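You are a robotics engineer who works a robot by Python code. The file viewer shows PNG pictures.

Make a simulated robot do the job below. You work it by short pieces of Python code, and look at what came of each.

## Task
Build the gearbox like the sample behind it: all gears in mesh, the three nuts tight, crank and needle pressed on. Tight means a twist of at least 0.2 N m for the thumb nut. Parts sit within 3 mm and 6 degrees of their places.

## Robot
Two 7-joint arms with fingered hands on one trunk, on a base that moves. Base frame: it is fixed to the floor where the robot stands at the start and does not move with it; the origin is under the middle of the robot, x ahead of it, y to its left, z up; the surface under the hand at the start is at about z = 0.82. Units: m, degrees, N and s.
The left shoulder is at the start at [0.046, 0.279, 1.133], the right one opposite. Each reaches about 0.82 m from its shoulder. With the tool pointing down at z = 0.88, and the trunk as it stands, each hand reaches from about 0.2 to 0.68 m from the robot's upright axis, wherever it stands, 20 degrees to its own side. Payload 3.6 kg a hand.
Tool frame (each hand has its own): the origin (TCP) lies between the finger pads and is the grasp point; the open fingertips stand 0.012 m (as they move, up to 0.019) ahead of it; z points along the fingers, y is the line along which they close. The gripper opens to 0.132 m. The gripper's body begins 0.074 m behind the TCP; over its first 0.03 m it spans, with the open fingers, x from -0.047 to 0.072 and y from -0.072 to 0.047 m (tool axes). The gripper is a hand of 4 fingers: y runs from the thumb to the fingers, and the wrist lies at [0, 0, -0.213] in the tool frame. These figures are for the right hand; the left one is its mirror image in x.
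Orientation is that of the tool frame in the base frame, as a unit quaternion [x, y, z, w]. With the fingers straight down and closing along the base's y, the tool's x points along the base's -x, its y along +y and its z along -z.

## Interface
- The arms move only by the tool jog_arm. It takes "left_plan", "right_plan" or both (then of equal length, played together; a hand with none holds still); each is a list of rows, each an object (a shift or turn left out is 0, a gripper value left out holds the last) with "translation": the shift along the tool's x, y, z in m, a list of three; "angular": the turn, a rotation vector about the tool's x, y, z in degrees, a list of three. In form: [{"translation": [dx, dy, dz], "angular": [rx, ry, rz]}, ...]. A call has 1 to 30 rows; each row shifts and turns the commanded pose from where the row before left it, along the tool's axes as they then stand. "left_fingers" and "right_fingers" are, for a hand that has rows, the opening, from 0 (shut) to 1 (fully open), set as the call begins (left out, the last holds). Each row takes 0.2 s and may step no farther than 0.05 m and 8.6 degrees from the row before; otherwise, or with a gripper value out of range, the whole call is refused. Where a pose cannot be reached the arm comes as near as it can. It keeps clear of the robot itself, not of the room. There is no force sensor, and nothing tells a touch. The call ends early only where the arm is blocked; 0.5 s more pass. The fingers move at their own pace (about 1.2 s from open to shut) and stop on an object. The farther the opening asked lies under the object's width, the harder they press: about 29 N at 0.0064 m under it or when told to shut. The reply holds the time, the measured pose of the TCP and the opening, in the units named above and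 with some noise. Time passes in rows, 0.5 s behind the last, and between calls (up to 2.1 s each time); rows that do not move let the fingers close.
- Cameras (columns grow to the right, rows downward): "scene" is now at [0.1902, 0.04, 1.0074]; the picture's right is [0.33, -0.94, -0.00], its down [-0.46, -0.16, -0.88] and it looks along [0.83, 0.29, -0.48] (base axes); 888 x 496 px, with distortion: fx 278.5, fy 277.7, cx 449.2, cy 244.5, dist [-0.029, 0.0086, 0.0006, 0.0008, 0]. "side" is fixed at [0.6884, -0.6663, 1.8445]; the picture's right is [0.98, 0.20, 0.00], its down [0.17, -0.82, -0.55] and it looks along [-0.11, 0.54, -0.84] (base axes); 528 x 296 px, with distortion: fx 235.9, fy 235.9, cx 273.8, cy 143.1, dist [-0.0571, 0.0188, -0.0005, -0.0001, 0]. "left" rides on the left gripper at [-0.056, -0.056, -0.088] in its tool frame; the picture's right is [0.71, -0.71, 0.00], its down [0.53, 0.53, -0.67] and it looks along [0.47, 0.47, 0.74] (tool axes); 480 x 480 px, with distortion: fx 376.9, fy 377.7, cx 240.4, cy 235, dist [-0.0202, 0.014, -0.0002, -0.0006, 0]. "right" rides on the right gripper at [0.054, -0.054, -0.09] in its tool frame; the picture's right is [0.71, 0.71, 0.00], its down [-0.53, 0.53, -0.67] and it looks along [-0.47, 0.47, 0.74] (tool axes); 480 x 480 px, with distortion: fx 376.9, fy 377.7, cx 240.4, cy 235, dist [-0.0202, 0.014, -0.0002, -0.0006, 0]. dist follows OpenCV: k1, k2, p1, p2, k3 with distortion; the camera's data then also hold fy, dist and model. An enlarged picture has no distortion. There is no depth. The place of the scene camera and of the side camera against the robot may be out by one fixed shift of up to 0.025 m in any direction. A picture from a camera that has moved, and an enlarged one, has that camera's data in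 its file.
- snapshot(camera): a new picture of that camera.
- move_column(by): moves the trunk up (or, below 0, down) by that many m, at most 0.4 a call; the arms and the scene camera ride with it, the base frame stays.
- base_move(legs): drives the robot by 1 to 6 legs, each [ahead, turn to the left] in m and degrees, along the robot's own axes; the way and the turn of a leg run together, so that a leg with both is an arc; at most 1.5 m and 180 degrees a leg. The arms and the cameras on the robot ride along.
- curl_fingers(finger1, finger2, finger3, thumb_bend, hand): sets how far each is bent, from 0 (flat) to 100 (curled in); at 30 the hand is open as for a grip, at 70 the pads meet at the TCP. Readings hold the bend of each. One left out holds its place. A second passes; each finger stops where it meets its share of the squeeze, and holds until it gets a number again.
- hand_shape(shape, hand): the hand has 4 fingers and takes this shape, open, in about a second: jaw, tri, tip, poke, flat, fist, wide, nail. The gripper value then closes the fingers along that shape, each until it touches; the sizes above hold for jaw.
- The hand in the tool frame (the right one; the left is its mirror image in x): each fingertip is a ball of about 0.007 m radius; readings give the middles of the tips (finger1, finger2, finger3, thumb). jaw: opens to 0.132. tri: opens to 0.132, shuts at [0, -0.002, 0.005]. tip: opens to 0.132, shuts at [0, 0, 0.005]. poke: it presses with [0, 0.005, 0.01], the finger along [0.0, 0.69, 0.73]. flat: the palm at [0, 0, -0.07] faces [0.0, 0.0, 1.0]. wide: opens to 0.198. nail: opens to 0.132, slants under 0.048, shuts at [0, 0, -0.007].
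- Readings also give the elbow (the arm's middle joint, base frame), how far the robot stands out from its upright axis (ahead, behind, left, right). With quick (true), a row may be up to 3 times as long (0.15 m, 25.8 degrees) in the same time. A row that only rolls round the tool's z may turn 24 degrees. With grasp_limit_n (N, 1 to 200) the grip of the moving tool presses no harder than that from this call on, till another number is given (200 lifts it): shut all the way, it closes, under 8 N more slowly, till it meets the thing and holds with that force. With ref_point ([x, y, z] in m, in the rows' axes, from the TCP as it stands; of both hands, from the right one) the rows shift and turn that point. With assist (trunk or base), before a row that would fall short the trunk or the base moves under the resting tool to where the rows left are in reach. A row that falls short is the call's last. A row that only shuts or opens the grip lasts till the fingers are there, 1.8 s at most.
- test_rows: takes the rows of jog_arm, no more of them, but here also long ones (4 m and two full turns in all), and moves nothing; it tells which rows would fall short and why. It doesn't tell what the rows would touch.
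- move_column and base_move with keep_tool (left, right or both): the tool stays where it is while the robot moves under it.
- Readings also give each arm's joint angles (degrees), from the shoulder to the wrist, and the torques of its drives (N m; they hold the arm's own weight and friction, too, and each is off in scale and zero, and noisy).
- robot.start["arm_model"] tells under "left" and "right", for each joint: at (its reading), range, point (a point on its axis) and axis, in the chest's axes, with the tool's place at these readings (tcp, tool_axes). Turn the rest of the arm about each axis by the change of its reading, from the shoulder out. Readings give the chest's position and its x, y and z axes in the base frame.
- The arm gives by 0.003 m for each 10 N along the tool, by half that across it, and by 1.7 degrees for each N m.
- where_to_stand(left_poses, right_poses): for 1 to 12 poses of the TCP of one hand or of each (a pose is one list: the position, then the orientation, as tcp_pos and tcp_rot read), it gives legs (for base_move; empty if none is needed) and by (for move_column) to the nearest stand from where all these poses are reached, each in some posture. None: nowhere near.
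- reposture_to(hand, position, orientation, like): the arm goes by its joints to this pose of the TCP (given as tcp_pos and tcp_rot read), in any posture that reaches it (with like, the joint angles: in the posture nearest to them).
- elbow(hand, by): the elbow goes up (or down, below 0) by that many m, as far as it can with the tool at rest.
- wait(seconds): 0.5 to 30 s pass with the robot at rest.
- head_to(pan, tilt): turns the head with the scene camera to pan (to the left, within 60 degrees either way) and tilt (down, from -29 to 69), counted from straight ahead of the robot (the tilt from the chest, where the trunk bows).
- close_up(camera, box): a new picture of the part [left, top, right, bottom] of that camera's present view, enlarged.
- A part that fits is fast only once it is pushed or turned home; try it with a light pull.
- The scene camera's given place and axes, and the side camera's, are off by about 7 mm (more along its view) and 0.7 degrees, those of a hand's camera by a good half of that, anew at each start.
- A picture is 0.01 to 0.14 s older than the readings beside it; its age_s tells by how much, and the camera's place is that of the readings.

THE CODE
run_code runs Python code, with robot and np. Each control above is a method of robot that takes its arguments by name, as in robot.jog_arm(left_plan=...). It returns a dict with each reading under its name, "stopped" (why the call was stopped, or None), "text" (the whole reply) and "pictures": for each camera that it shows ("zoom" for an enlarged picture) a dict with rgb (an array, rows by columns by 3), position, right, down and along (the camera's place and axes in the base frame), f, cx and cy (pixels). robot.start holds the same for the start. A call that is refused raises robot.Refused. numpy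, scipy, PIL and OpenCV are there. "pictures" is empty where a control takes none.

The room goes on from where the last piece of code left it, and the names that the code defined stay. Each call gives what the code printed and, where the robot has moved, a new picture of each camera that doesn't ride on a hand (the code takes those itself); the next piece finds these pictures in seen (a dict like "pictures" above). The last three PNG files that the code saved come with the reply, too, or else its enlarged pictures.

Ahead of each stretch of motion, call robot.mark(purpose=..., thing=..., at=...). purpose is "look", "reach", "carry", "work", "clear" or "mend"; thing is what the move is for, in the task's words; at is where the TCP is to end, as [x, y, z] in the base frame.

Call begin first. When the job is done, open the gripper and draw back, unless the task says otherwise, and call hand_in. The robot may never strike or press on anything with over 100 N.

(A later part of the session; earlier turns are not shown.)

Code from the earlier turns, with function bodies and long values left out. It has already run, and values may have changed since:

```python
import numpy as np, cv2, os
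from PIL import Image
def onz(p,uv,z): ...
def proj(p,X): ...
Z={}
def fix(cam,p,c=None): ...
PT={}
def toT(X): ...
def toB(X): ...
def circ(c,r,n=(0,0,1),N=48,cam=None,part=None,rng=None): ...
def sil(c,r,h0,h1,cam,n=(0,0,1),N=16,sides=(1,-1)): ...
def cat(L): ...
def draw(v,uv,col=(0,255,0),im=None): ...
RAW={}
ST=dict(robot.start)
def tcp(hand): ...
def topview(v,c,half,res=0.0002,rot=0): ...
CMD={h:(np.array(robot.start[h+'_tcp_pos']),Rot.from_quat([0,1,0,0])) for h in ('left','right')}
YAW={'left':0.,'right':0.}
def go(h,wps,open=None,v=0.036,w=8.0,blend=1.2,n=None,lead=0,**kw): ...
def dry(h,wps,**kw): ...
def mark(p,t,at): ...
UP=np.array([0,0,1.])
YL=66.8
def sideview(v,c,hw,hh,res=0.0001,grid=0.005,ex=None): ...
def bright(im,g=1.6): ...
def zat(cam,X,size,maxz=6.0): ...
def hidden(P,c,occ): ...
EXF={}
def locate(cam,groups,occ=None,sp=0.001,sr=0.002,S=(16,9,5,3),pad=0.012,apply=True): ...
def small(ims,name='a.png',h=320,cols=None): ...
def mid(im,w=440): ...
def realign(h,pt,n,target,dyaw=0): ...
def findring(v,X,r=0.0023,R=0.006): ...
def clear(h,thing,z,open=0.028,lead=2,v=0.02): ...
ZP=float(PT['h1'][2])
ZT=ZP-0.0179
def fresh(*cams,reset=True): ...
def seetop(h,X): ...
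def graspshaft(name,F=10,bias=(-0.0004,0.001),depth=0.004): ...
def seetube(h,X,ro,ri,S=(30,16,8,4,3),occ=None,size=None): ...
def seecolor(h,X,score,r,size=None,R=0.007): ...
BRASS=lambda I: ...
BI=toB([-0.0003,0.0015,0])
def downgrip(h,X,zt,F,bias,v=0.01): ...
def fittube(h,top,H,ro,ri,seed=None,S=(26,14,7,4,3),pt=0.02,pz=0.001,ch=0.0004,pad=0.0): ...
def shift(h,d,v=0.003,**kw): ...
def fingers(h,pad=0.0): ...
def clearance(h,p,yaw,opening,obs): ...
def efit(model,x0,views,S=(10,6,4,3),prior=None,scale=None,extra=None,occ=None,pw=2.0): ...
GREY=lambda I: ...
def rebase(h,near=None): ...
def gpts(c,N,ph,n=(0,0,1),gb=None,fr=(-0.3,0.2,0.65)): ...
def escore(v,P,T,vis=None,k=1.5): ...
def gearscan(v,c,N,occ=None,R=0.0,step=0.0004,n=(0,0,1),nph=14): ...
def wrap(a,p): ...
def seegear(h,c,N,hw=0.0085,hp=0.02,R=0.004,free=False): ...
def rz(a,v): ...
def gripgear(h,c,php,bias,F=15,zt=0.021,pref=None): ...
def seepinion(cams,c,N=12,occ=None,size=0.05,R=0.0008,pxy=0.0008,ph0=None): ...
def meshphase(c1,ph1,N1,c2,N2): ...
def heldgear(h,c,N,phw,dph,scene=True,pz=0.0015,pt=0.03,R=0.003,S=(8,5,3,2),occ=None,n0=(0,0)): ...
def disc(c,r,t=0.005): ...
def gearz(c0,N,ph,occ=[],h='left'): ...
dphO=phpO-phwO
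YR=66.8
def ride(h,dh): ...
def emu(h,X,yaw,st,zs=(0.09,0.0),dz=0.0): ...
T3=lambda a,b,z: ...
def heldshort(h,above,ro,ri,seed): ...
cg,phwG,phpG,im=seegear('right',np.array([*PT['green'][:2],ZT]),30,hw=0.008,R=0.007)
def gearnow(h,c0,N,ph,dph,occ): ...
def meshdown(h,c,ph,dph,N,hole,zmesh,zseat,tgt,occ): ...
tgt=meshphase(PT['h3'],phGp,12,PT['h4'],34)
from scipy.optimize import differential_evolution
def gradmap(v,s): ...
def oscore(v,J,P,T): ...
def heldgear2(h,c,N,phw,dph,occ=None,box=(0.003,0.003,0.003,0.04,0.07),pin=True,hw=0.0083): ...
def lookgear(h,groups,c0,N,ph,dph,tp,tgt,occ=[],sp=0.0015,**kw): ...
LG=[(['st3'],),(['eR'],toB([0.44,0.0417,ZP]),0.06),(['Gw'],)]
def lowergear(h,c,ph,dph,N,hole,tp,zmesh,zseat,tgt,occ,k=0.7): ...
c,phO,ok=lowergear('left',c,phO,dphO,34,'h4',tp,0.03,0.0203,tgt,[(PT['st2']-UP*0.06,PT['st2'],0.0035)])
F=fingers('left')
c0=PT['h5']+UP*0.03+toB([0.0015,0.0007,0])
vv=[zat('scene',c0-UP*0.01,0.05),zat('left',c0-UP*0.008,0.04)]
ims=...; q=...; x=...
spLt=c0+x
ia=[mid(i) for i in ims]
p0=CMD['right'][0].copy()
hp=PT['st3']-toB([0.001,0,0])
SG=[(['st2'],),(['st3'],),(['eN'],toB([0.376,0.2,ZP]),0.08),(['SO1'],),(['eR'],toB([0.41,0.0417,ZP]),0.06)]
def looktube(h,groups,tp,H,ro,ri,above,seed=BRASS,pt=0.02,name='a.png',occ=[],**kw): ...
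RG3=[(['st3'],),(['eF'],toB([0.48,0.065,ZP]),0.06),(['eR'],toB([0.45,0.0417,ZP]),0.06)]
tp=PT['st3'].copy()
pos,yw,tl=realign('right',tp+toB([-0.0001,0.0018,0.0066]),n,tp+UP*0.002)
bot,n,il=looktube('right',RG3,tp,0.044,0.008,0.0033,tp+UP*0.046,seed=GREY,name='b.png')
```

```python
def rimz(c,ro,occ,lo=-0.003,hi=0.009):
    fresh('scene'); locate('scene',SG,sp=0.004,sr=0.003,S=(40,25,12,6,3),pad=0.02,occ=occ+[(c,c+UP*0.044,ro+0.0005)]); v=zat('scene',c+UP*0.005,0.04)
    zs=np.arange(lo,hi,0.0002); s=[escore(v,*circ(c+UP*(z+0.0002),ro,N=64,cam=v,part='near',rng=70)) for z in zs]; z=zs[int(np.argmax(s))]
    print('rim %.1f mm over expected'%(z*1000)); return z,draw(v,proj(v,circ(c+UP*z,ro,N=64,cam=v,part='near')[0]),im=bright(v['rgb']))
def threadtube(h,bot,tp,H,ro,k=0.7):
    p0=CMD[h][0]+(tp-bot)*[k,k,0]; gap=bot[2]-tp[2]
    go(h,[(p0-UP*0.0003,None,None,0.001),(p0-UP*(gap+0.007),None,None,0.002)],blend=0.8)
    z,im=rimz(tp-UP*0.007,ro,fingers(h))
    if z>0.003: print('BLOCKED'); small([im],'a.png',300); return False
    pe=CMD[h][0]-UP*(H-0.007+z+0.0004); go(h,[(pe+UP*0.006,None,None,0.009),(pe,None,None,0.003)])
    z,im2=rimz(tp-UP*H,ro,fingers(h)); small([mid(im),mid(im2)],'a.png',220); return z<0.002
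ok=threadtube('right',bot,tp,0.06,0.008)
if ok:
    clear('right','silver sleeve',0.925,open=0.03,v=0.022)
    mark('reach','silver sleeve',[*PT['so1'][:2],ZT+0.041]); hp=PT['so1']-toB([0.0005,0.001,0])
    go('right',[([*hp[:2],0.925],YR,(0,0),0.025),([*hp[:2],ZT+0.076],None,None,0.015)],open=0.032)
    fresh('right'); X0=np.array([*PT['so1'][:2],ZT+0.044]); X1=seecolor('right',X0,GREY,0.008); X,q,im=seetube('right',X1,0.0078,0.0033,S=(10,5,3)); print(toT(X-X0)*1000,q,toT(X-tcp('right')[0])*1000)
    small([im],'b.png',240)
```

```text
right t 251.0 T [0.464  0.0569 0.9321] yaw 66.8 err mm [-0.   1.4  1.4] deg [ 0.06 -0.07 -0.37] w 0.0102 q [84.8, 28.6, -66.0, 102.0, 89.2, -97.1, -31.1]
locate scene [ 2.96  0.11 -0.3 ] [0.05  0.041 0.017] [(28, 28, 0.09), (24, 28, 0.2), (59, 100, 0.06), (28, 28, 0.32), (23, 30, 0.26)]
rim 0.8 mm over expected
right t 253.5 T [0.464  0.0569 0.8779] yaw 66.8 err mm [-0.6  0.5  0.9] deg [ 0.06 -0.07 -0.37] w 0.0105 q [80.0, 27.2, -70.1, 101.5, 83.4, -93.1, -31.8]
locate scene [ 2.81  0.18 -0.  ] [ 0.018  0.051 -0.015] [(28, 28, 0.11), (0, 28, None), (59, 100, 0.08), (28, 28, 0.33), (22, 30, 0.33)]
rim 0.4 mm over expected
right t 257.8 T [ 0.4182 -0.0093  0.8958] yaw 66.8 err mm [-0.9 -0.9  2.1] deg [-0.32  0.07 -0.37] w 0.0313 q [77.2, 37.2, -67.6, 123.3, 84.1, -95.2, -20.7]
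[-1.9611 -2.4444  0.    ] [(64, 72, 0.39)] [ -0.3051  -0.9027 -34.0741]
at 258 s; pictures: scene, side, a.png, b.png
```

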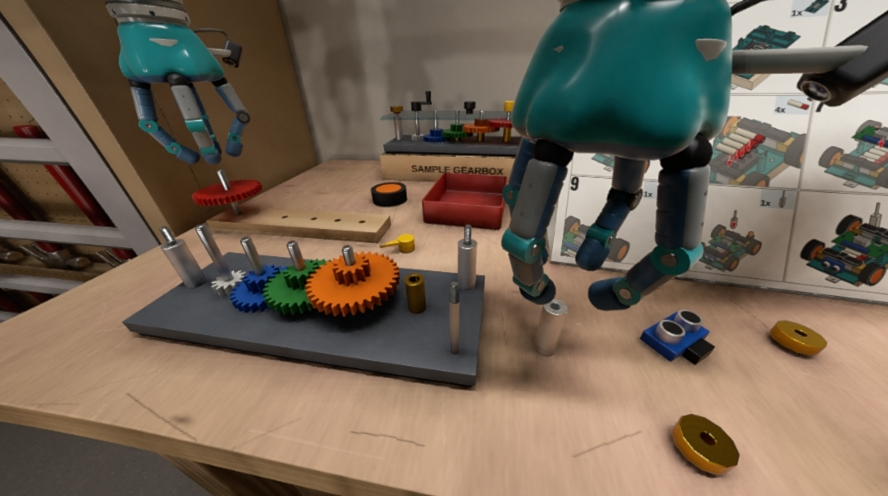

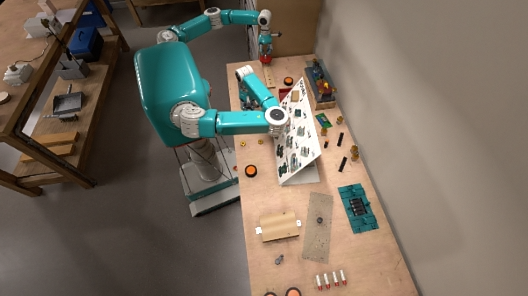

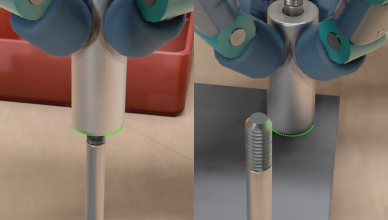

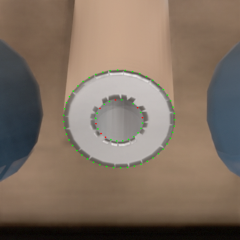

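```python
print(clearance('right',[*X[:2],ZT+0.041],YR,0.032,{'st2':(PT['st2'],.003,ZP+.06),'st3':(PT['st3'],.008,ZP+.06)}))
downgrip('right',X,ZT+0.041,10,np.zeros(3))
mark('carry','silver sleeve',PT['st2']+UP*(-0.06+0.041))
p0=CMD['right'][0].copy(); hp=PT['st2']-toB([0.0005,0.0008,0])
go('right',[(p0+UP*0.012,None,None,0.008),([*p0[:2],0.95],None,None,0.028),([*hp[:2],0.959],None,None,0.025),([*hp[:2],ZP+0.066+0.041],None,None,0.007)])
EXF['SO3']=lambda c: sil(PT['st3']-UP*0.06,0.008,0.003,0.041,c,N=14)
SG=[(['st2'],),(['SO3'],),(['eN'],toB([0.376,0.2,ZP]),0.08),(['SO1'],),(['eR'],toB([0.41,0.0417,ZP]),0.06)]
RG2=[(['st2'],),(['eN'],toB([0.376,0.065,ZP]),0.06),(['eR'],toB([0.41,0.0417,ZP]),0.06)]
tp=PT['st2'].copy(); bot,n,il=looktube('right',RG2,tp,0.044,0.008,0.0033,tcp('right')[0]+UP*0.003,seed=GREY,name='a.png')
assert np.linalg.norm((bot-tp)[:2])<0.004
n=n*[0.6,0.6,1] if np.hypot(*n[:2])>0.015 else UP; n=n/np.linalg.norm(n)
pos,yw,tl=realign('right',bot,n,tp+UP*0.002); go('right',[(pos,yw,tl,0.003)])
bot,n,il=looktube('right',RG2,tp,0.044,0.008,0.0033,tp+UP*0.046,seed=GREY,name='b.png')
```

```text
{'st2': np.float64(23.1), 'st3': np.float64(19.2)}
right t 260.6 T [ 0.4179 -0.0102  0.8588] yaw 66.8 err mm [-1.6 -0.2 -1.9] deg [-0.35 -0.09 -0.37] w 0.0112 q [73.3, 36.5, -71.5, 122.4, 78.1, -92.6, -21.7]
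[[0.0115, -0.0001, 0.0056], [-0.0005, 0.0121, 0.0063], [-0.0126, 0.0005, 0.0052], [-0.0002, -0.0115, 0.0048]]
right t 263.3 T [0.3911 0.057  0.9447] yaw 66.8 err mm [1.2 1.  0.6] deg [-0.35 -0.09 -0.37] w 0.0101 q [86.4, 25.5, -65.0, 114.3, 90.1, -98.0, -15.4]
locate scene [2.66 0.47 0.23] [-0.035  0.047 -0.041] [(28, 28, 0.17), (14, 28, 0.28), (59, 100, 0.08), (28, 28, 0.35), (23, 30, 0.22)]
locate right [0.8  0.51 0.4 ] [0.009 0.007 0.003] [(28, 28, 0.17), (18, 100, 0.14), (17, 30, 0.1)]
tube [(34, 72, 1.04)] [(67, 180, 0.58), (51, 156, 0.48)] top-tcp [-0.63 -0.05  6.1 ] lean [-0.23 -0.33]
bottom-target [ 0.52 -0.09  9.8 ]
right t 264.3 T [0.3906 0.0571 0.9369] yaw 66.8 err mm [ 0.4  1.7 -0. ] deg [-0.35 -0.09 -0.37] w 0.0101 q [85.8, 25.2, -65.9, 114.2, 89.1, -97.5, -15.5]
locate scene [2.67 0.31 0.31] [-0.032  0.051 -0.044] [(28, 28, 0.18), (9, 28, 0.25), (59, 100, 0.08), (28, 28, 0.36), (23, 30, 0.24)]
locate right [ 1.38 -0.25  0.74] [0.005 0.012 0.018] [(27, 28, 0.34), (16, 100, 0.37), (17, 30, 0.21)]
tube [(36, 72, 0.93)] [(96, 180, 0.18), (21, 156, 1.19)] top-tcp [-0.16 -1.06  7.  ] lean [-1.02 -0.48]
bottom-target [0.62 0.07 2.31]
at 264 s; pictures: scene, side, a.png, b.png
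```

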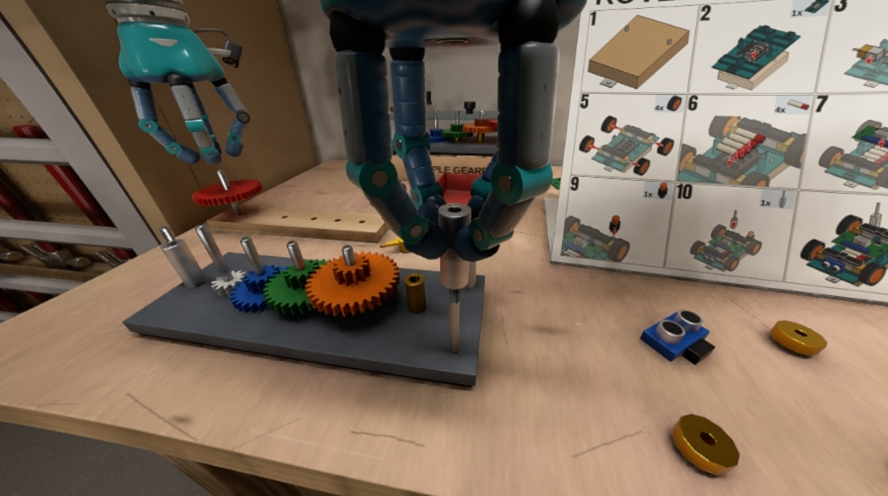

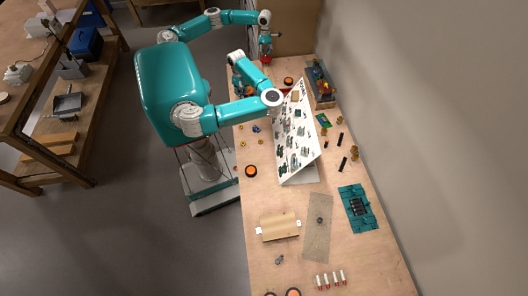

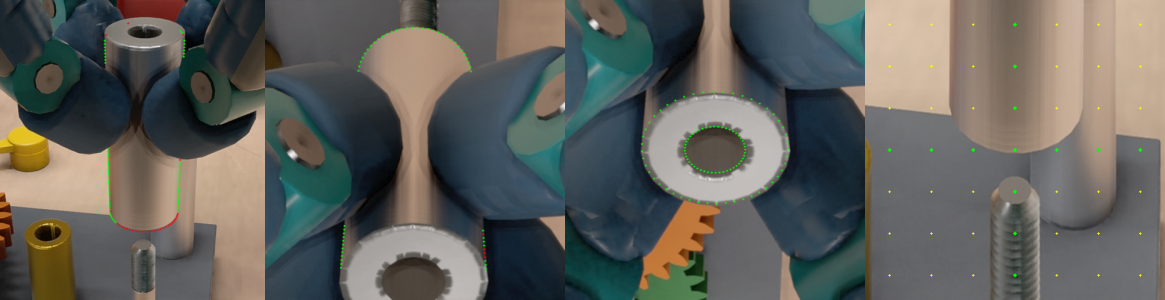

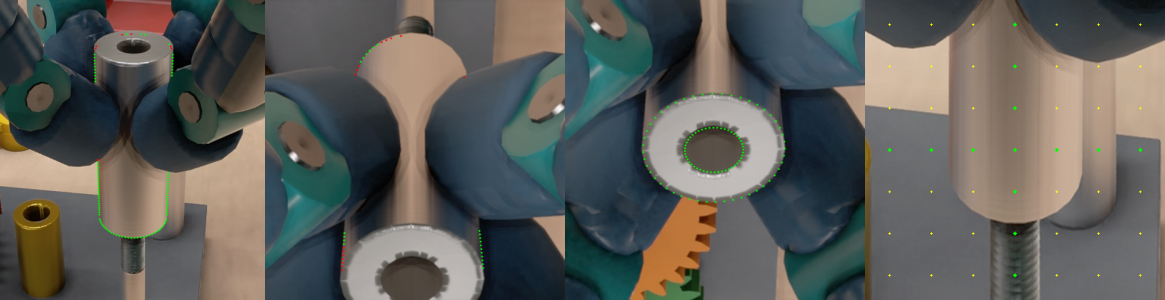

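```python
EXF['SO2']=lambda c: sil(PT['st2']-UP*0.06,0.008,0.003,0.041,c,N=14)
SG=[(['eN'],toB([0.376,0.08,ZP]),0.05),(['eN'],toB([0.376,0.28,ZP]),0.06),(['SO1'],),(['eR'],toB([0.41,0.0417,ZP]),0.06),(['eL'],toB([0.39,0.3255,ZP]),0.04)]
ok=threadtube('right',bot,tp,0.06,0.008)
if ok: clear('right','silver sleeve',0.925,open=0.03,v=0.022)
fresh('side'); print('side bias at green',toT(onz(fix('side',Z['d5']),(98,46),ZT+0.02)),toT(cg),'so2',toT(onz(fix('side',Z['d5']),(137,39.5),ZT+0.044)),toT(X1*0+PT['so2']))
print('knob',toT(onz(fix('side',Z['d5']),(247,98),ZT+0.026)),'crank',toT(onz(fix('side',Z['d5']),(143,202),ZT+0.015)))
K0=onz(fix('side',Z['d5']),(247,98),ZT+0.026); vk=zat('side',K0,0.34); vc=zat('side',onz(fix('side',Z['d5']),(146,198),ZT+0.015),0.05)
Image.fromarray(topview(vk,[*K0[:2],ZT+0.006],0.17,0.0005)).save('b.png'); Image.fromarray(topview(vc,onz(fix('side',Z['d5']),(143,202),ZT+0.015),0.05,0.00033)).save('c.png')
```

```text
right t 266.2 T [0.3901 0.0571 0.9276] yaw 66.8 err mm [ 0.3  0.7 -0.3] deg [-0.35 -0.09 -0.37] w 0.0101 q [84.9, 25.0, -66.8, 114.3, 87.8, -96.8, -15.5]
locate scene [2.6  0.44 0.12] [-0.052  0.017 -0.047] [(32, 100, 0.11), (40, 100, 0.22), (27, 28, 0.62), (23, 30, 0.18), (16, 30, 0.68)]
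rim 0.4 mm over expected
right t 268.7 T [0.3901 0.0571 0.8738] yaw 66.8 err mm [-0.4  0.7  1.1] deg [-0.25 -0.03 -0.31] w 0.0105 q [80.1, 23.8, -72.4, 113.6, 80.7, -93.1, -16.4]
locate scene [2.71 0.53 0.06] [-0.046  0.023 -0.045] [(32, 100, 0.11), (40, 100, 0.23), (27, 28, 0.55), (2, 30, 1.57), (17, 30, 0.6)]
rim -0.8 mm over expected
side bias at green [ 0.3983 -0.5009  0.8398] [ 0.3945 -0.494   0.8198] so2 [ 0.4678 -0.51    0.8638] [ 0.4659 -0.5053  0.8638]
knob [ 0.6347 -0.6388  0.8458] crank [ 0.4308 -0.7619  0.8348]
at 272 s; pictures: scene, side, a.png, b.png, c.png
```

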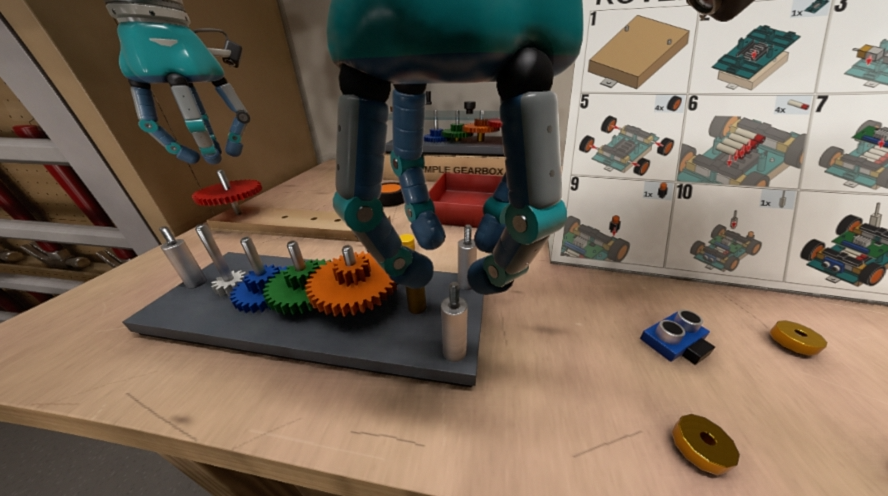

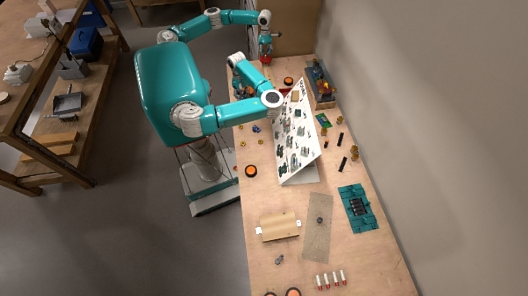

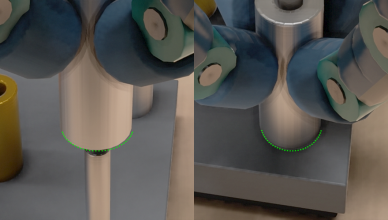

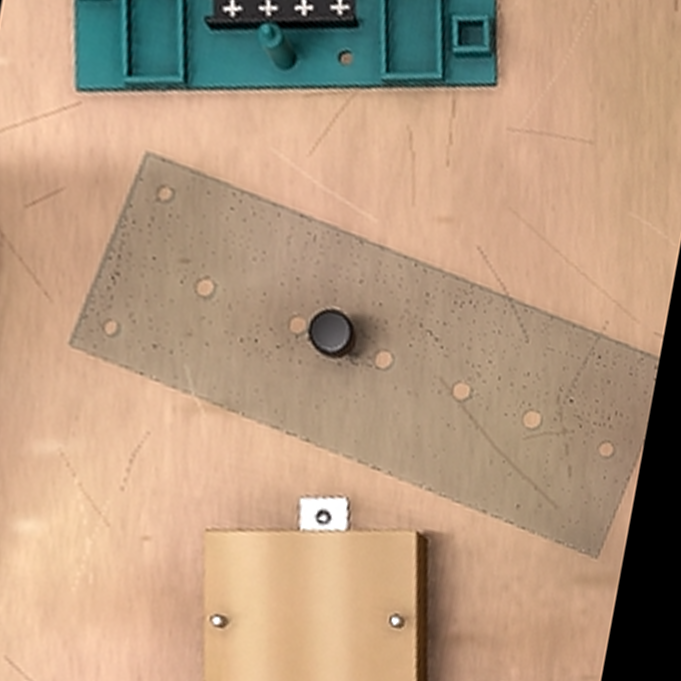

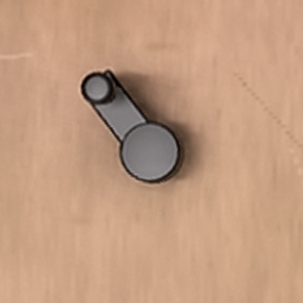

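```python
PT['knob']=toB([0.632,-0.633,ZT+0.026])
mark('reach','cover',PT['knob']-UP*0.005)
wk=[(toB([0.43,-0.04,0.95]),YR-15,(0,0),0.034),(toB([0.46,-0.15,0.96]),YR-50,None,0.036),(toB([0.465,-0.36,0.96]),YR-105,None,0.036),(toB([0.50,-0.59,0.955]),-105,None,0.036),(toB([0.61,-0.635,0.925]),-135,None,0.03),(PT['knob']+UP*0.04,None,None,0.016)]
t=dry('right',wk+[(PT['knob']-UP*0.006,)]); print(t); assert t.startswith('every')
go('right',wk,open=0.04); print(toT(ST['right_elbow']))
fresh('right','left','scene'); Image.fromarray(bright(RAW['right']['rgb'],1.3)).save('a.png')
locate('scene',SG+[(['SO2'],)],sp=0.004,sr=0.003,S=(40,25,12,6,3),pad=0.02)
cO,phOp,i1=seepinion(['scene'],PT['h4']+UP*0.0403,occ=[(PT['h4']+UP*0.044,PT['h4']+UP*0.052,0.0045)],R=0.0004)
cO2,phOw,i1b=seepinion(['scene'],PT['h4']+UP*0.0286,N=34,size=0.07,occ=disc(PT['h4']+UP*0.035,0.015)+[(PT['h4']+UP*0.044,PT['h4']+UP*0.052,0.0045)],ph0=phO)
print(np.degrees(wrap(phOw+dphO-phOp,np.pi/6)))
X=seetop('left',PT['shR']); print(toT(X-PT['shR'])*1000,toT(X-tcp('left')[0])*1000)
v=zat('left',X-UP*0.024,0.1); F=fingers('left',0.001)+[(X,X-UP*0.02,0.0045)]
cR,phR,s=gearscan(v,X-UP*0.0245,38,F,R=0.003,step=0.0005)
x,q,ims=efit(lambda x,i,v:gpts(cR+x[:3],38,x[3],[x[4],x[5],1]),[0,0,0,phR,0,0],[v],S=(5,3,2),prior=[.002,.002,.001,.1,.02,.02],scale=[1e-3]*3+[.03,.02,.02],occ=F)
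phR=x[3]; print(s,q,toT(cR+x[:3]-X)*1000,np.degrees(x[3:])); small(i1b+ims,'b.png',380)
```

```text
every row is in reach
right t 279.4 T [ 0.632  -0.633   0.8858] yaw -135.0 err mm [-3.4  1.8  3.9] deg [-0.09  0.21 -0.18] w 0.0389 q [49.5, 89.4, -62.5, 49.3, 105.2, -80.0, 51.9]
[ 0.3624 -0.5323  1.1476]
locate scene [ 3.21 -0.38 -0.93] [ 0.15  -0.007  0.074] [(32, 100, 0.09), (41, 100, 0.28), (28, 28, 0.49), (23, 30, 0.29), (15, 30, 0.91), (27, 28, 0.48)]
ring 2.14 [(71, 84, 0.4)] phase 27.43 dz 0.05
ring 0 [(217, 238, 0.47)] phase 13.31 dz -0.00
-0.001231075205021253
[-3.9655 -1.833   0.    ] [ -2.6163   0.7106 -27.7923]
1.49 [(169, 266, 0.28)] [  0.7631  -0.0792 -24.7227] [ 2.7901 -0.0589 -0.0294]
at 279 s; pictures: scene, side, a.png, b.png
```

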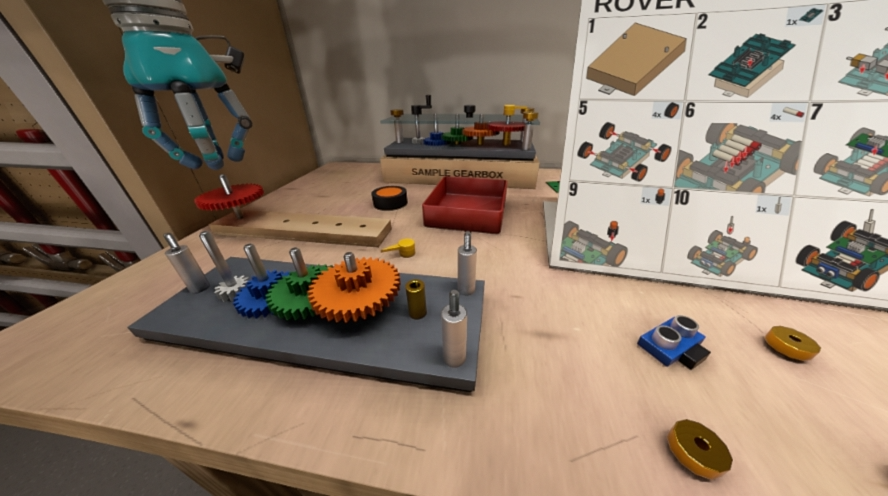

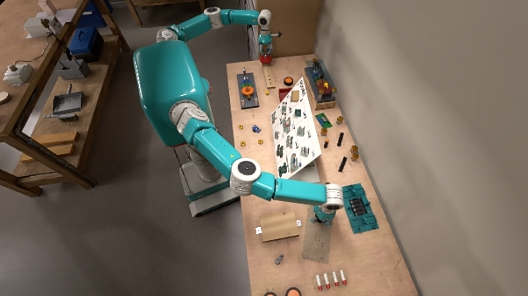

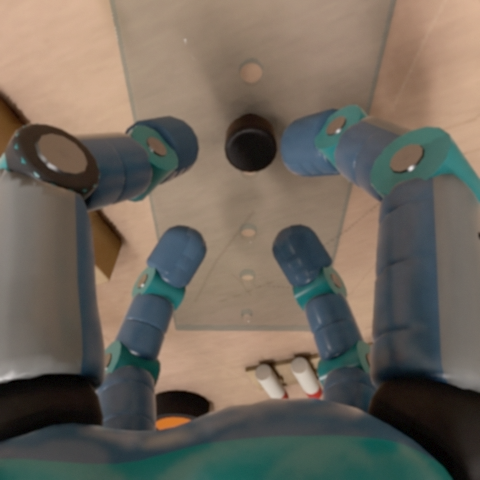

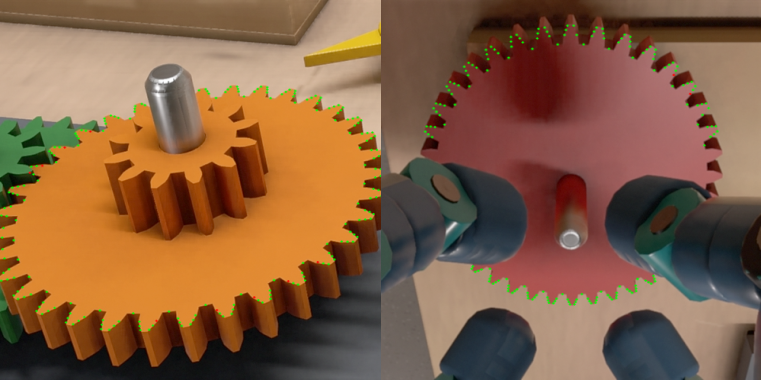

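```python
PT['shR']=X.copy(); y0=YAW['left']
graspshaft('shR',F=14,bias=(-0.4e-3,1.0e-3),depth=0.007)
fresh('left'); v=zat('left',X-UP*0.024,0.1); F=fingers('left',0.001)+[(X,X-UP*0.02,0.0045)]
cR,phR,s=gearscan(v,X-UP*0.0247,38,F,R=0.003,step=0.0005,nph=20); print(s,toT(cR-X)*1000,np.degrees(phR))
tgt=meshphase(PT['h4'],phOp,12,PT['h5'],38); yw=YL+wrap(y0+np.degrees(tgt-phR)-YL,360/38); print('yaw',yw); phR=phR+np.radians(yw-y0)
mark('carry','shaft with the red gear',PT['h5']+UP*0.057)
p0=CMD['left'][0].copy(); hp=spLt-toB([-0.001,0.0,0]); zt=ZP+0.030+0.007+0.076-0.007
go('left',[(p0+UP*0.004,None,None,0.004),(p0+UP*0.018,None,None,0.007),([*p0[:2],0.95],None,None,0.02),(toB([0.52,0.22,0.985]),yw,None,0.03),([*(hp+toB([0.01,0.005,0]))[:2],0.985],None,None,0.028),([*hp[:2],0.965],None,None,0.012),([*hp[:2],zt],None,None,0.008)])
src='''
def heldred(h,g,ph,occ=None,box=(0.004,0.004,0.004,0.05,0.06),low=(0.024,0.046)):
    """g: guess of the middle of the gear's top face"""
    N=38; F=fingers(h,0.0005)+(occ or []); R=0.04
    views=[zat(h,g,0.095),zat('scene',g-UP*0.015,0.095)]; vt=zat(h,g+UP*0.0247,0.025); u=findring(vt,g+UP*0.0247,R=0.007)
    def allp(x,i):
        n=np.array([x[4],x[5],1]); n/=np.linalg.norm(n); t=g+x[:3]; L=[gpts(t,N,ph+x[3],n)]
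        if i==1 and low: L+=[sil(t,0.004,-low[0],-low[1],views[1],n,N=30)]
        return cat(L)
    K=[]
    for i,v in enumerate(views):
        P,_=allp(np.zeros(6),i); d=v['position']-g; d[2]=0; d/=np.linalg.norm(d); rel=P-g
        K.append(~hidden(P,v['position'],F+[(g+UP*0.005,g+UP*0.022,0.0045)]))
    J=[gradmap(v,2.0) for v in views]
    def ex(x):
        n=np.array([x[4],x[5],1]); n/=np.linalg.norm(n); return 0.25*(proj(vt,g+x[:3]+n*0.0245)-u)
    def f(x):
        s=0
        for i,v in enumerate(views):
            P,T=allp(x,i); s+=oscore(v,J[i],P[K[i]],T[K[i]])
        return -s
    b=[(-box[0],box[0]),(-box[1],box[1]),(-box[2],box[2]),(-box[3],box[3]),(-box[4],box[4]),(-box[4],box[4])]
    x0=differential_evolution(f,b,popsize=14,maxiter=60,seed=1,tol=1e-4,polish=False).x
    def model(x,i,v):
        P,T=allp(x,i); return P[K[i]],T[K[i]]
    x,q,ims=efit(model,x0,views,S=(4,3,2),prior=[.002]*3+[.05,.03,.03],scale=[1e-3]*3+[.03,.02,.02])
    n=np.array([x[4],x[5],1]); n/=np.linalg.norm(n); t=g+x[:3]
    print('red',q,'top px',(ex(x)*4).round(1),'face-tcp',(toT(t-tcp(h)[0])*1000).round(2),'lean',np.degrees(toT(n))[:2].round(2),'phase error %.2f'%wrap(np.degrees(ph+x[3]-tgt),360/38))
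    return t,n,ph+x[3],[mid(i,640) for i in ims]
'''
open('lib19.py','w').write(src); exec(src)
SG=[(['eN'],toB([0.376,0.08,ZP]),0.05),(['eN'],toB([0.376,0.28,ZP]),0.06),(['SO1'],),(['SO2'],),(['eR'],toB([0.41,0.0417,ZP]),0.06),(['eL'],toB([0.39,0.3255,ZP]),0.04)]
EXF['Ow']=lambda c: gpts(PT['h4']+UP*0.0286,34,phOw)
def lookred(g,ph,**kw):
    fresh('scene','left'); F=fingers('left'); G=disc(g-UP*0.004,0.041); locate('scene',SG,sp=0.004,sr=0.003,S=(40,25,12,6,3),pad=0.02,occ=F+G)
    il=locate('left',[(['Ow'],),(['SO3'],),(['eR'],toB([0.46,0.0417,ZP]),0.06),(['eF'],toB([0.48,0.09,ZP]),0.08)],occ=F+G+disc(PT['h4']+UP*0.035,0.015),sp=0.002,sr=0.0015,S=(30,16,8,5,3))
    t,n,ph,ims=heldred('left',g,ph,**kw); tip=t-n*0.051; print('tip-spacer',(toT(tip-spLt)*1000).round(2),'tip-hole',(toT(tip-PT['h5'])*1000).round(2))
    vs=zat('scene',spLt+UP*0.005,0.04); small(ims+[bright(sideview(vs,spLt+UP*0.003,0.018,0.018,0.0001))],'b.png',340); return t,n,ph,tip
g,n,phR,tip=lookred(tcp('left')[0]-UP*0.0177,phR)
```

```text
move [ -2.2547  -0.2334 -34.7948]
left t 282.4 T [0.5736 0.3986 0.8924] yaw 66.8 err mm [-0.5 -1.1 -1. ] deg [ 0.03  0.16 -0.21] w 0.0019 q [75.2, 46.5, -63.9, 69.4, -96.5, 90.6, -22.5]
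[[-0.0096, -0.0003, 0.0061], [-0.0004, 0.0077, 0.0057], [0.0067, 0.0002, 0.005], [0.0005, -0.0069, 0.0053]]
before [-0.5261  1.2213 -7.8046] after [-1.1788  1.3236 -7.8047]
1.33 [  1.4861   1.0206 -24.7   ] 2.8421052631578947
yaw 64.98548345824162
left t 287.7 T [0.4308 0.0946 0.9437] yaw 65.0 err mm [-1.7 -2.2 -2. ] deg [ 0.29  0.18 -0.31] w 0.0011 q [88.1, 26.3, -68.7, 105.6, -90.3, 94.2, 35.0]
locate scene [ 3.02 -0.31 -0.93] [ 0.13  -0.029  0.06 ] [(32, 100, 0.08), (41, 100, 0.27), (27, 28, 0.6), (27, 28, 0.56), (23, 30, 0.27), (14, 30, 0.68)]
locate left [1.6  0.65 1.86] [-0.041 -0.017 -0.002] [(119, 238, 0.37), (25, 28, 0.25), (10, 30, 0.42), (0, 100, None)]
red [(110, 135, 0.64), (229, 254, 0.32)] top px [  6.9 -14.1] face-tcp [  0.18   0.22 -18.46] lean [0.91 3.6 ] phase error -0.06
tip-spacer [-2.02 -4.44  5.08] tip-hole [-0.25 -3.7  34.67]
at 288 s; pictures: scene, side, a.png, b.png
```

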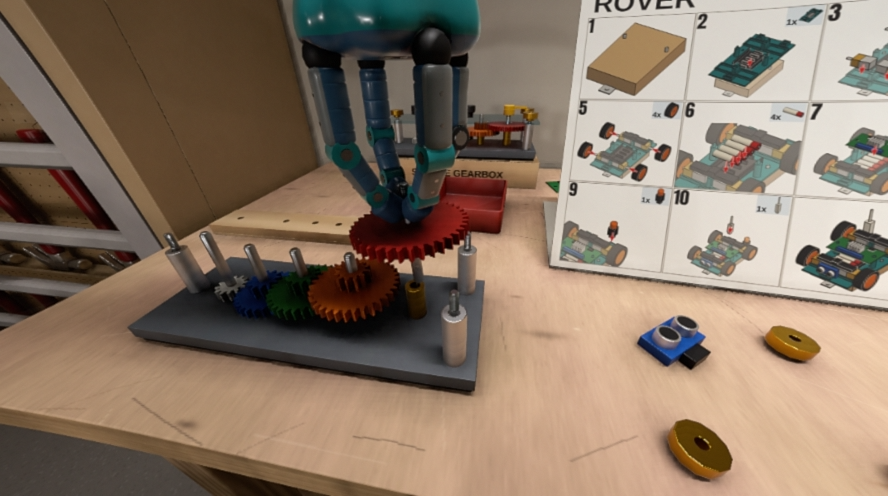

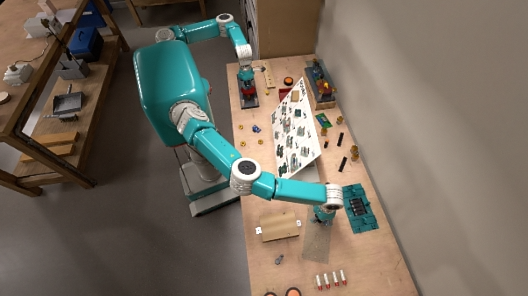

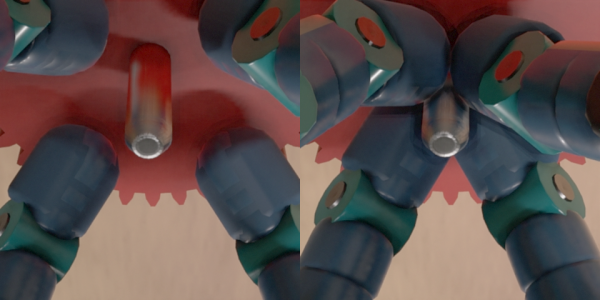

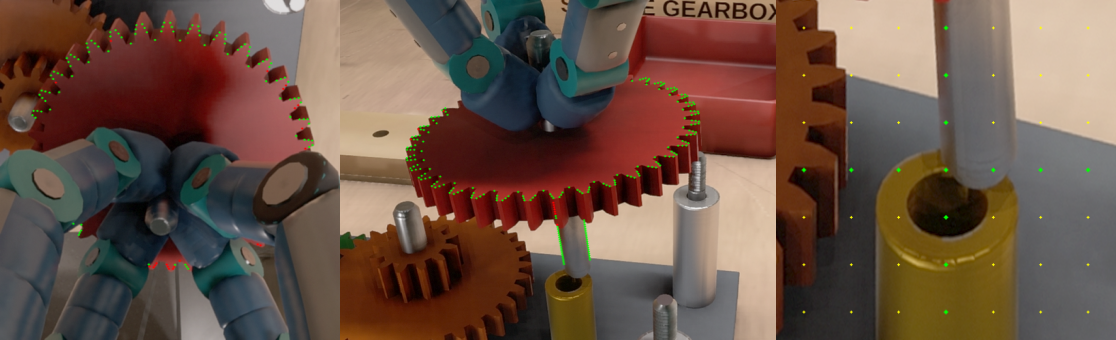

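```python
def seeL():
    c0=spLt*[1,1,0]+UP*(ZP+0.03); v=zat('scene',c0-UP*0.016,0.05)
    x,q,ims=efit(lambda x,i,v:cat([circ(c0+[x[0],x[1],x[2]-0.0003],0.0075,cam=v,part='near',rng=85),sil(c0+[x[0],x[1],0],0.0075,-0.002,-0.028,v),circ(c0+[x[0],x[1],x[2]-0.0004],0.0042,cam=v,part='near'),circ(c0+[x[0],x[1],-0.0297],0.0075,cam=v,part='near')]),[0,0,0],[v],S=(14,8,4,3),prior=[.003,.003,.0002])
    print('spacer',toT(c0+x-PT['h5'])*1000,q); return c0+x,mid(ims[0])
sp2,im=seeL(); small([im],'a.png',330); spLt=(sp2+spLt)/2
pos,yw,tl=realign('left',tip,n,spLt+UP*0.003); go('left',[(pos,yw,tl,0.003)])
g,n,phR,tip=lookred(spLt+UP*0.054,phR,box=(0.003,0.003,0.003,0.03,0.03))
```

```text
spacer [ 0.7571  0.258  30.2784] [(87, 104, 0.37)]
left t 288.6 T [0.4312 0.0945 0.942 ] yaw 65.0 err mm [-0.8 -0.5 -1.5] deg [ 0.49  0.   -0.25] w 0.0011 q [90.0, 24.8, -70.3, 104.7, -90.9, 96.2, 36.1]
locate scene [ 3.    0.17 -0.86] [ 0.101 -0.016  0.062] [(32, 100, 0.07), (41, 100, 0.25), (27, 28, 0.55), (27, 28, 0.36), (23, 30, 0.21), (14, 30, 0.81)]
locate left [0.54 0.12 1.62] [-0.019 -0.012  0.025] [(110, 238, 0.34), (28, 28, 0.19), (18, 30, 0.06), (0, 100, None)]
red [(107, 134, 0.59), (238, 256, 0.32)] top px [  9.6 -12.6] face-tcp [ -0.26   1.31 -17.17] lean [-0.1   0.02] phase error 0.03
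tip-spacer [0.78 1.17 4.72] tip-hole [ 2.05  1.67 34.66]
at 289 s; pictures: scene, side, a.png, b.png
```

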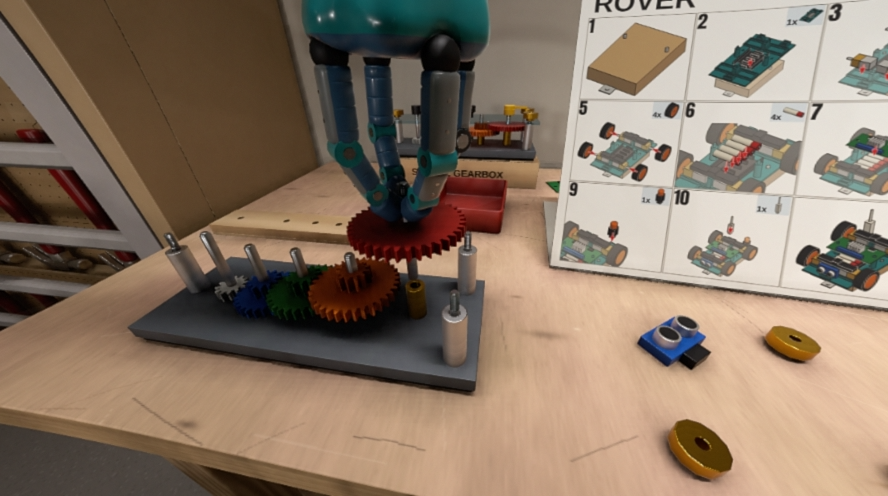

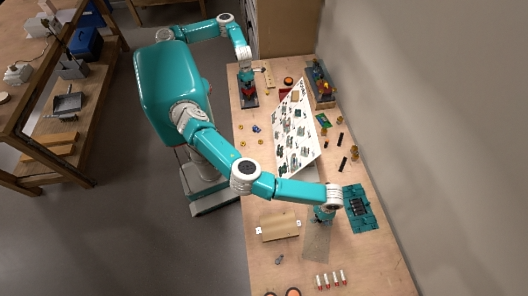

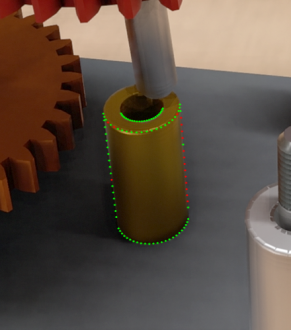

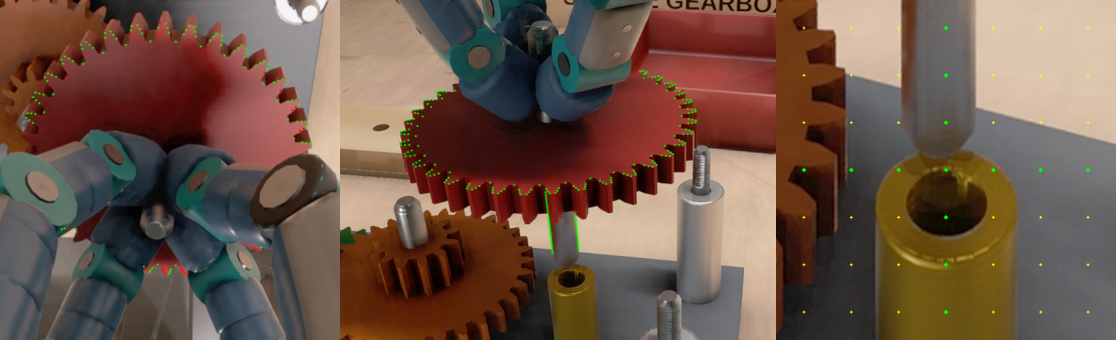

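```python
p0=CMD['left'][0]+toB([-0.0012,-0.0012,0])
go('left',[(p0-UP*0.002,None,None,0.002),(p0-UP*0.0125,None,None,0.002)],blend=0.8)
g,n,phR,tip=lookred(PT['h5']+toB([0.0008,0.0004,0])+UP*(0.0222+0.051),phR,box=(0.003,0.003,0.005,0.03,0.04),low=(0.024,0.04))
```

```text
left t 290.9 T [0.43   0.0933 0.9295] yaw 65.0 err mm [-2.  -0.8  0.2] deg [ 0.27  0.13 -0.24] w 0.0012 q [88.9, 24.5, -71.3, 105.2, -92.2, 95.2, 36.6]
locate scene [ 3.15 -0.35 -0.96] [ 0.148 -0.02   0.074] [(32, 100, 0.08), (41, 100, 0.26), (28, 28, 0.55), (27, 28, 0.49), (23, 30, 0.2), (14, 30, 0.82)]
locate left [ 0.94 -1.47  1.82] [-0.024 -0.014  0.019] [(108, 238, 0.36), (27, 28, 0.18), (15, 30, 0.08), (0, 100, None)]
red [(113, 134, 0.63), (204, 252, 0.32)] top px [  8.5 -13.9] face-tcp [ -0.08   1.83 -18.39] lean [-0.57  0.07] phase error 0.02
tip-spacer [-1.06  0.68 -7.3 ] tip-hole [ 0.21  1.18 22.64]
at 291 s; pictures: scene, side, b.png
```

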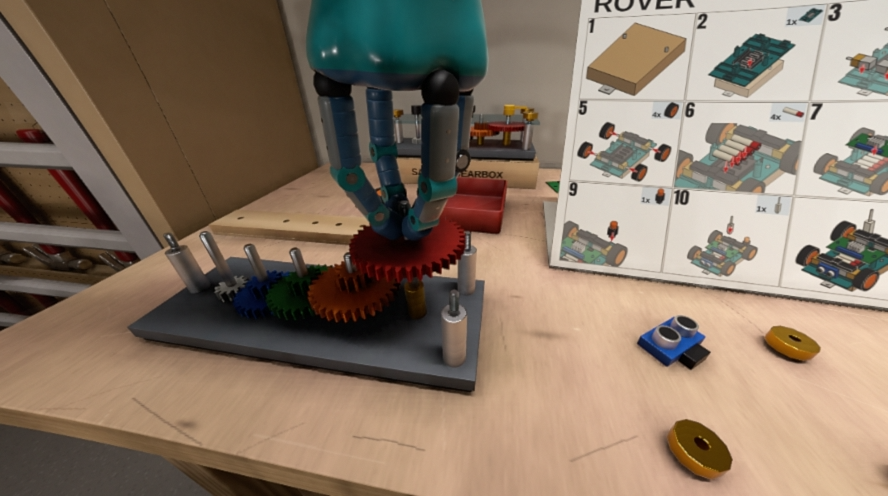

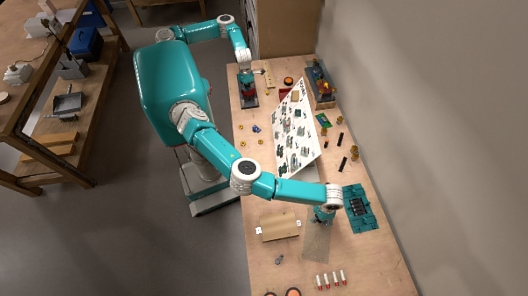

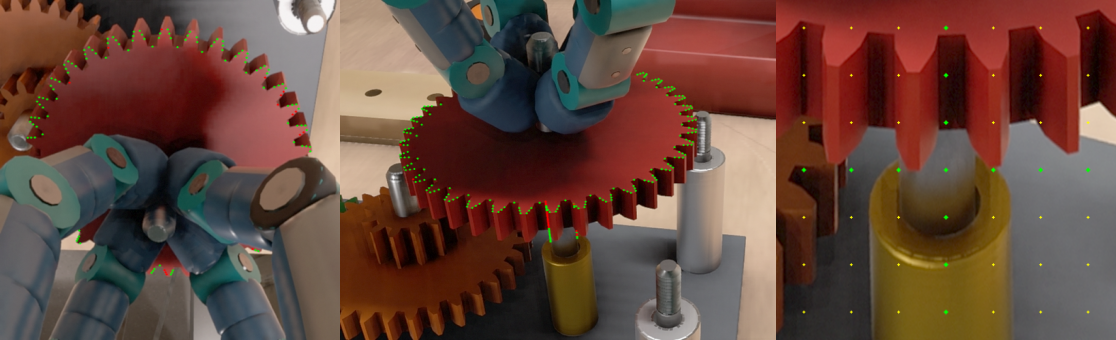

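```python
p0=CMD['left'][0]+toB([0.0,-0.001,0])
go('left',[(p0-UP*0.008,None,None,0.004),(p0-UP*0.019,None,None,0.004)])
g,n,phR,tip=lookred(PT['h5']+UP*(0.0036+0.051),phR,box=(0.003,0.003,0.003,0.03,0.03),low=None,occ=[(PT['st2']-UP*0.055,PT['st2']-UP*0.02,0.009),(PT['st2']-UP*0.02,PT['st2'],0.0035)])
```

```text
left t 293.0 T [0.43   0.0923 0.9105] yaw 65.0 err mm [-0.8 -0.6 -2. ] deg [ 0.27  0.13 -0.24] w 0.0013 q [87.3, 23.7, -73.2, 104.6, -94.5, 93.7, 36.3]
locate scene [ 3.11 -0.28 -0.94] [ 0.141 -0.025  0.074] [(32, 100, 0.1), (41, 100, 0.28), (28, 28, 0.58), (28, 28, 0.56), (23, 30, 0.3), (13, 30, 0.89)]
locate left [ 0.78 -0.05  2.03] [ 0.001 -0.008  0.011] [(98, 238, 0.33), (27, 28, 0.13), (14, 30, 0.08), (0, 100, None)]
red [(116, 133, 0.59), (172, 180, 0.26)] top px [ 12.3 -10.3] face-tcp [  0.29   1.97 -17.24] lean [-0.34 -0.68] phase error 0.23
tip-spacer [  0.31   0.15 -27.34] tip-hole [1.57 0.65 2.59]
at 293 s; pictures: scene, side, b.png
```

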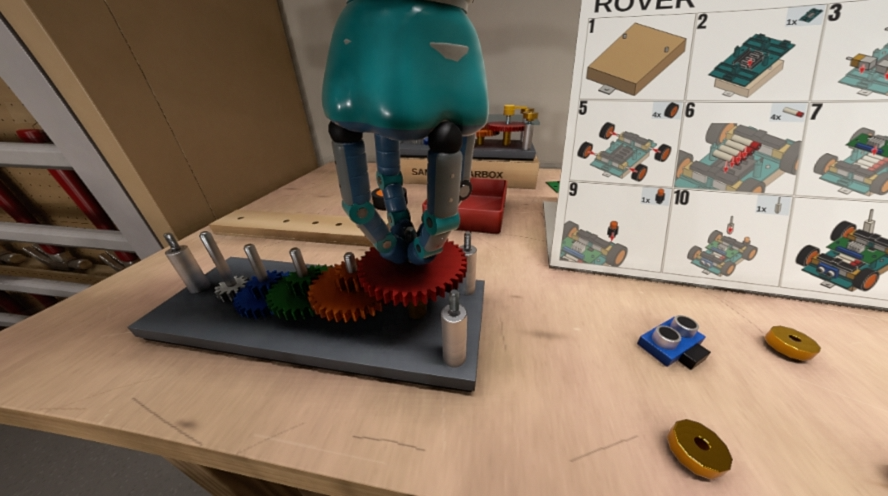

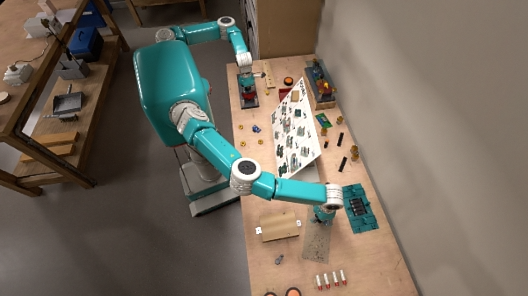

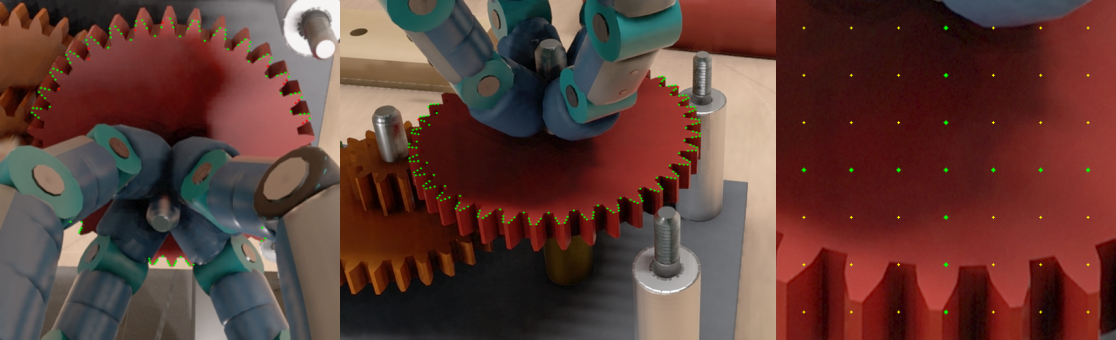

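```python
OC2=[(PT['st2']-UP*0.055,PT['st2']-UP*0.02,0.009),(PT['st2']-UP*0.02,PT['st2'],0.0035)]
p0=CMD['left'][0]+toB([-0.0014,-0.0003,0])
go('left',[(p0-UP*0.0003,None,None,0.001),(p0-UP*0.0085,None,None,0.002)],blend=0.8)
g,n,phR,tip=lookred(PT['h5']+UP*(-0.0055+0.051),phR,box=(0.003,0.003,0.005,0.03,0.05),low=None,occ=OC2)
if tip[2]-ZP<-0.004 and np.hypot(*n[:2])<0.03:
    shift('left',-UP*(tip[2]-ZP+0.0125),v=0.002)
    g,n,phR,tip=lookred(PT['h5']+UP*(-0.012+0.051),phR,box=(0.002,0.002,0.004,0.03,0.04),low=None,occ=OC2)
```

```text
left t 295.1 T [0.4286 0.092  0.902 ] yaw 65.0 err mm [-1.1 -0.  -0.7] deg [ 0.27  0.13 -0.24] w 0.001 q [86.6, 23.3, -73.9, 104.7, -95.3, 93.2, 36.6]
locate scene [ 3.07 -0.38 -0.97] [ 0.145 -0.026  0.071] [(32, 100, 0.06), (41, 100, 0.29), (27, 28, 0.61), (28, 28, 0.51), (23, 30, 0.22), (14, 30, 0.79)]
locate left [ 1.44 -0.63  1.91] [-0.011 -0.015  0.059] [(99, 238, 0.4), (28, 28, 0.32), (14, 30, 0.27), (0, 100, None)]
red [(110, 131, 0.71), (160, 167, 0.25)] top px [15.4 -7.8] face-tcp [ -0.03   0.21 -17.78] lean [-0.69 -1.25] phase error 0.08
tip-spacer [ -1.16  -0.73 -35.08] tip-hole [ 0.1  -0.23 -5.14]
left t 296.8 T [0.4286 0.092  0.8947] yaw 65.0 err mm [-1.4 -1.9 -1.1] deg [ 0.33  0.04 -0.25] w 0.0006 q [86.0, 23.2, -74.6, 104.5, -96.1, 92.6, 36.5]
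locate scene [ 3.18 -0.39 -1.05] [ 0.163 -0.023  0.085] [(32, 100, 0.06), (41, 100, 0.28), (27, 28, 0.63), (28, 28, 0.54), (23, 30, 0.24), (14, 30, 0.83)]
locate left [ 1.87 -0.6   1.25] [ 0.033 -0.016  0.047] [(105, 238, 0.36), (27, 28, 0.34), (13, 30, 0.48), (0, 100, None)]
red [(113, 141, 0.6), (155, 162, 0.26)] top px [15.3 -9.4] face-tcp [  1.23   2.4  -17.51] lean [-0.38 -0.97] phase error 0.08
tip-spacer [ -1.17  -0.44 -42.51] tip-hole [  0.1    0.05 -12.58]
at 297 s; pictures: scene, side, b.png
```

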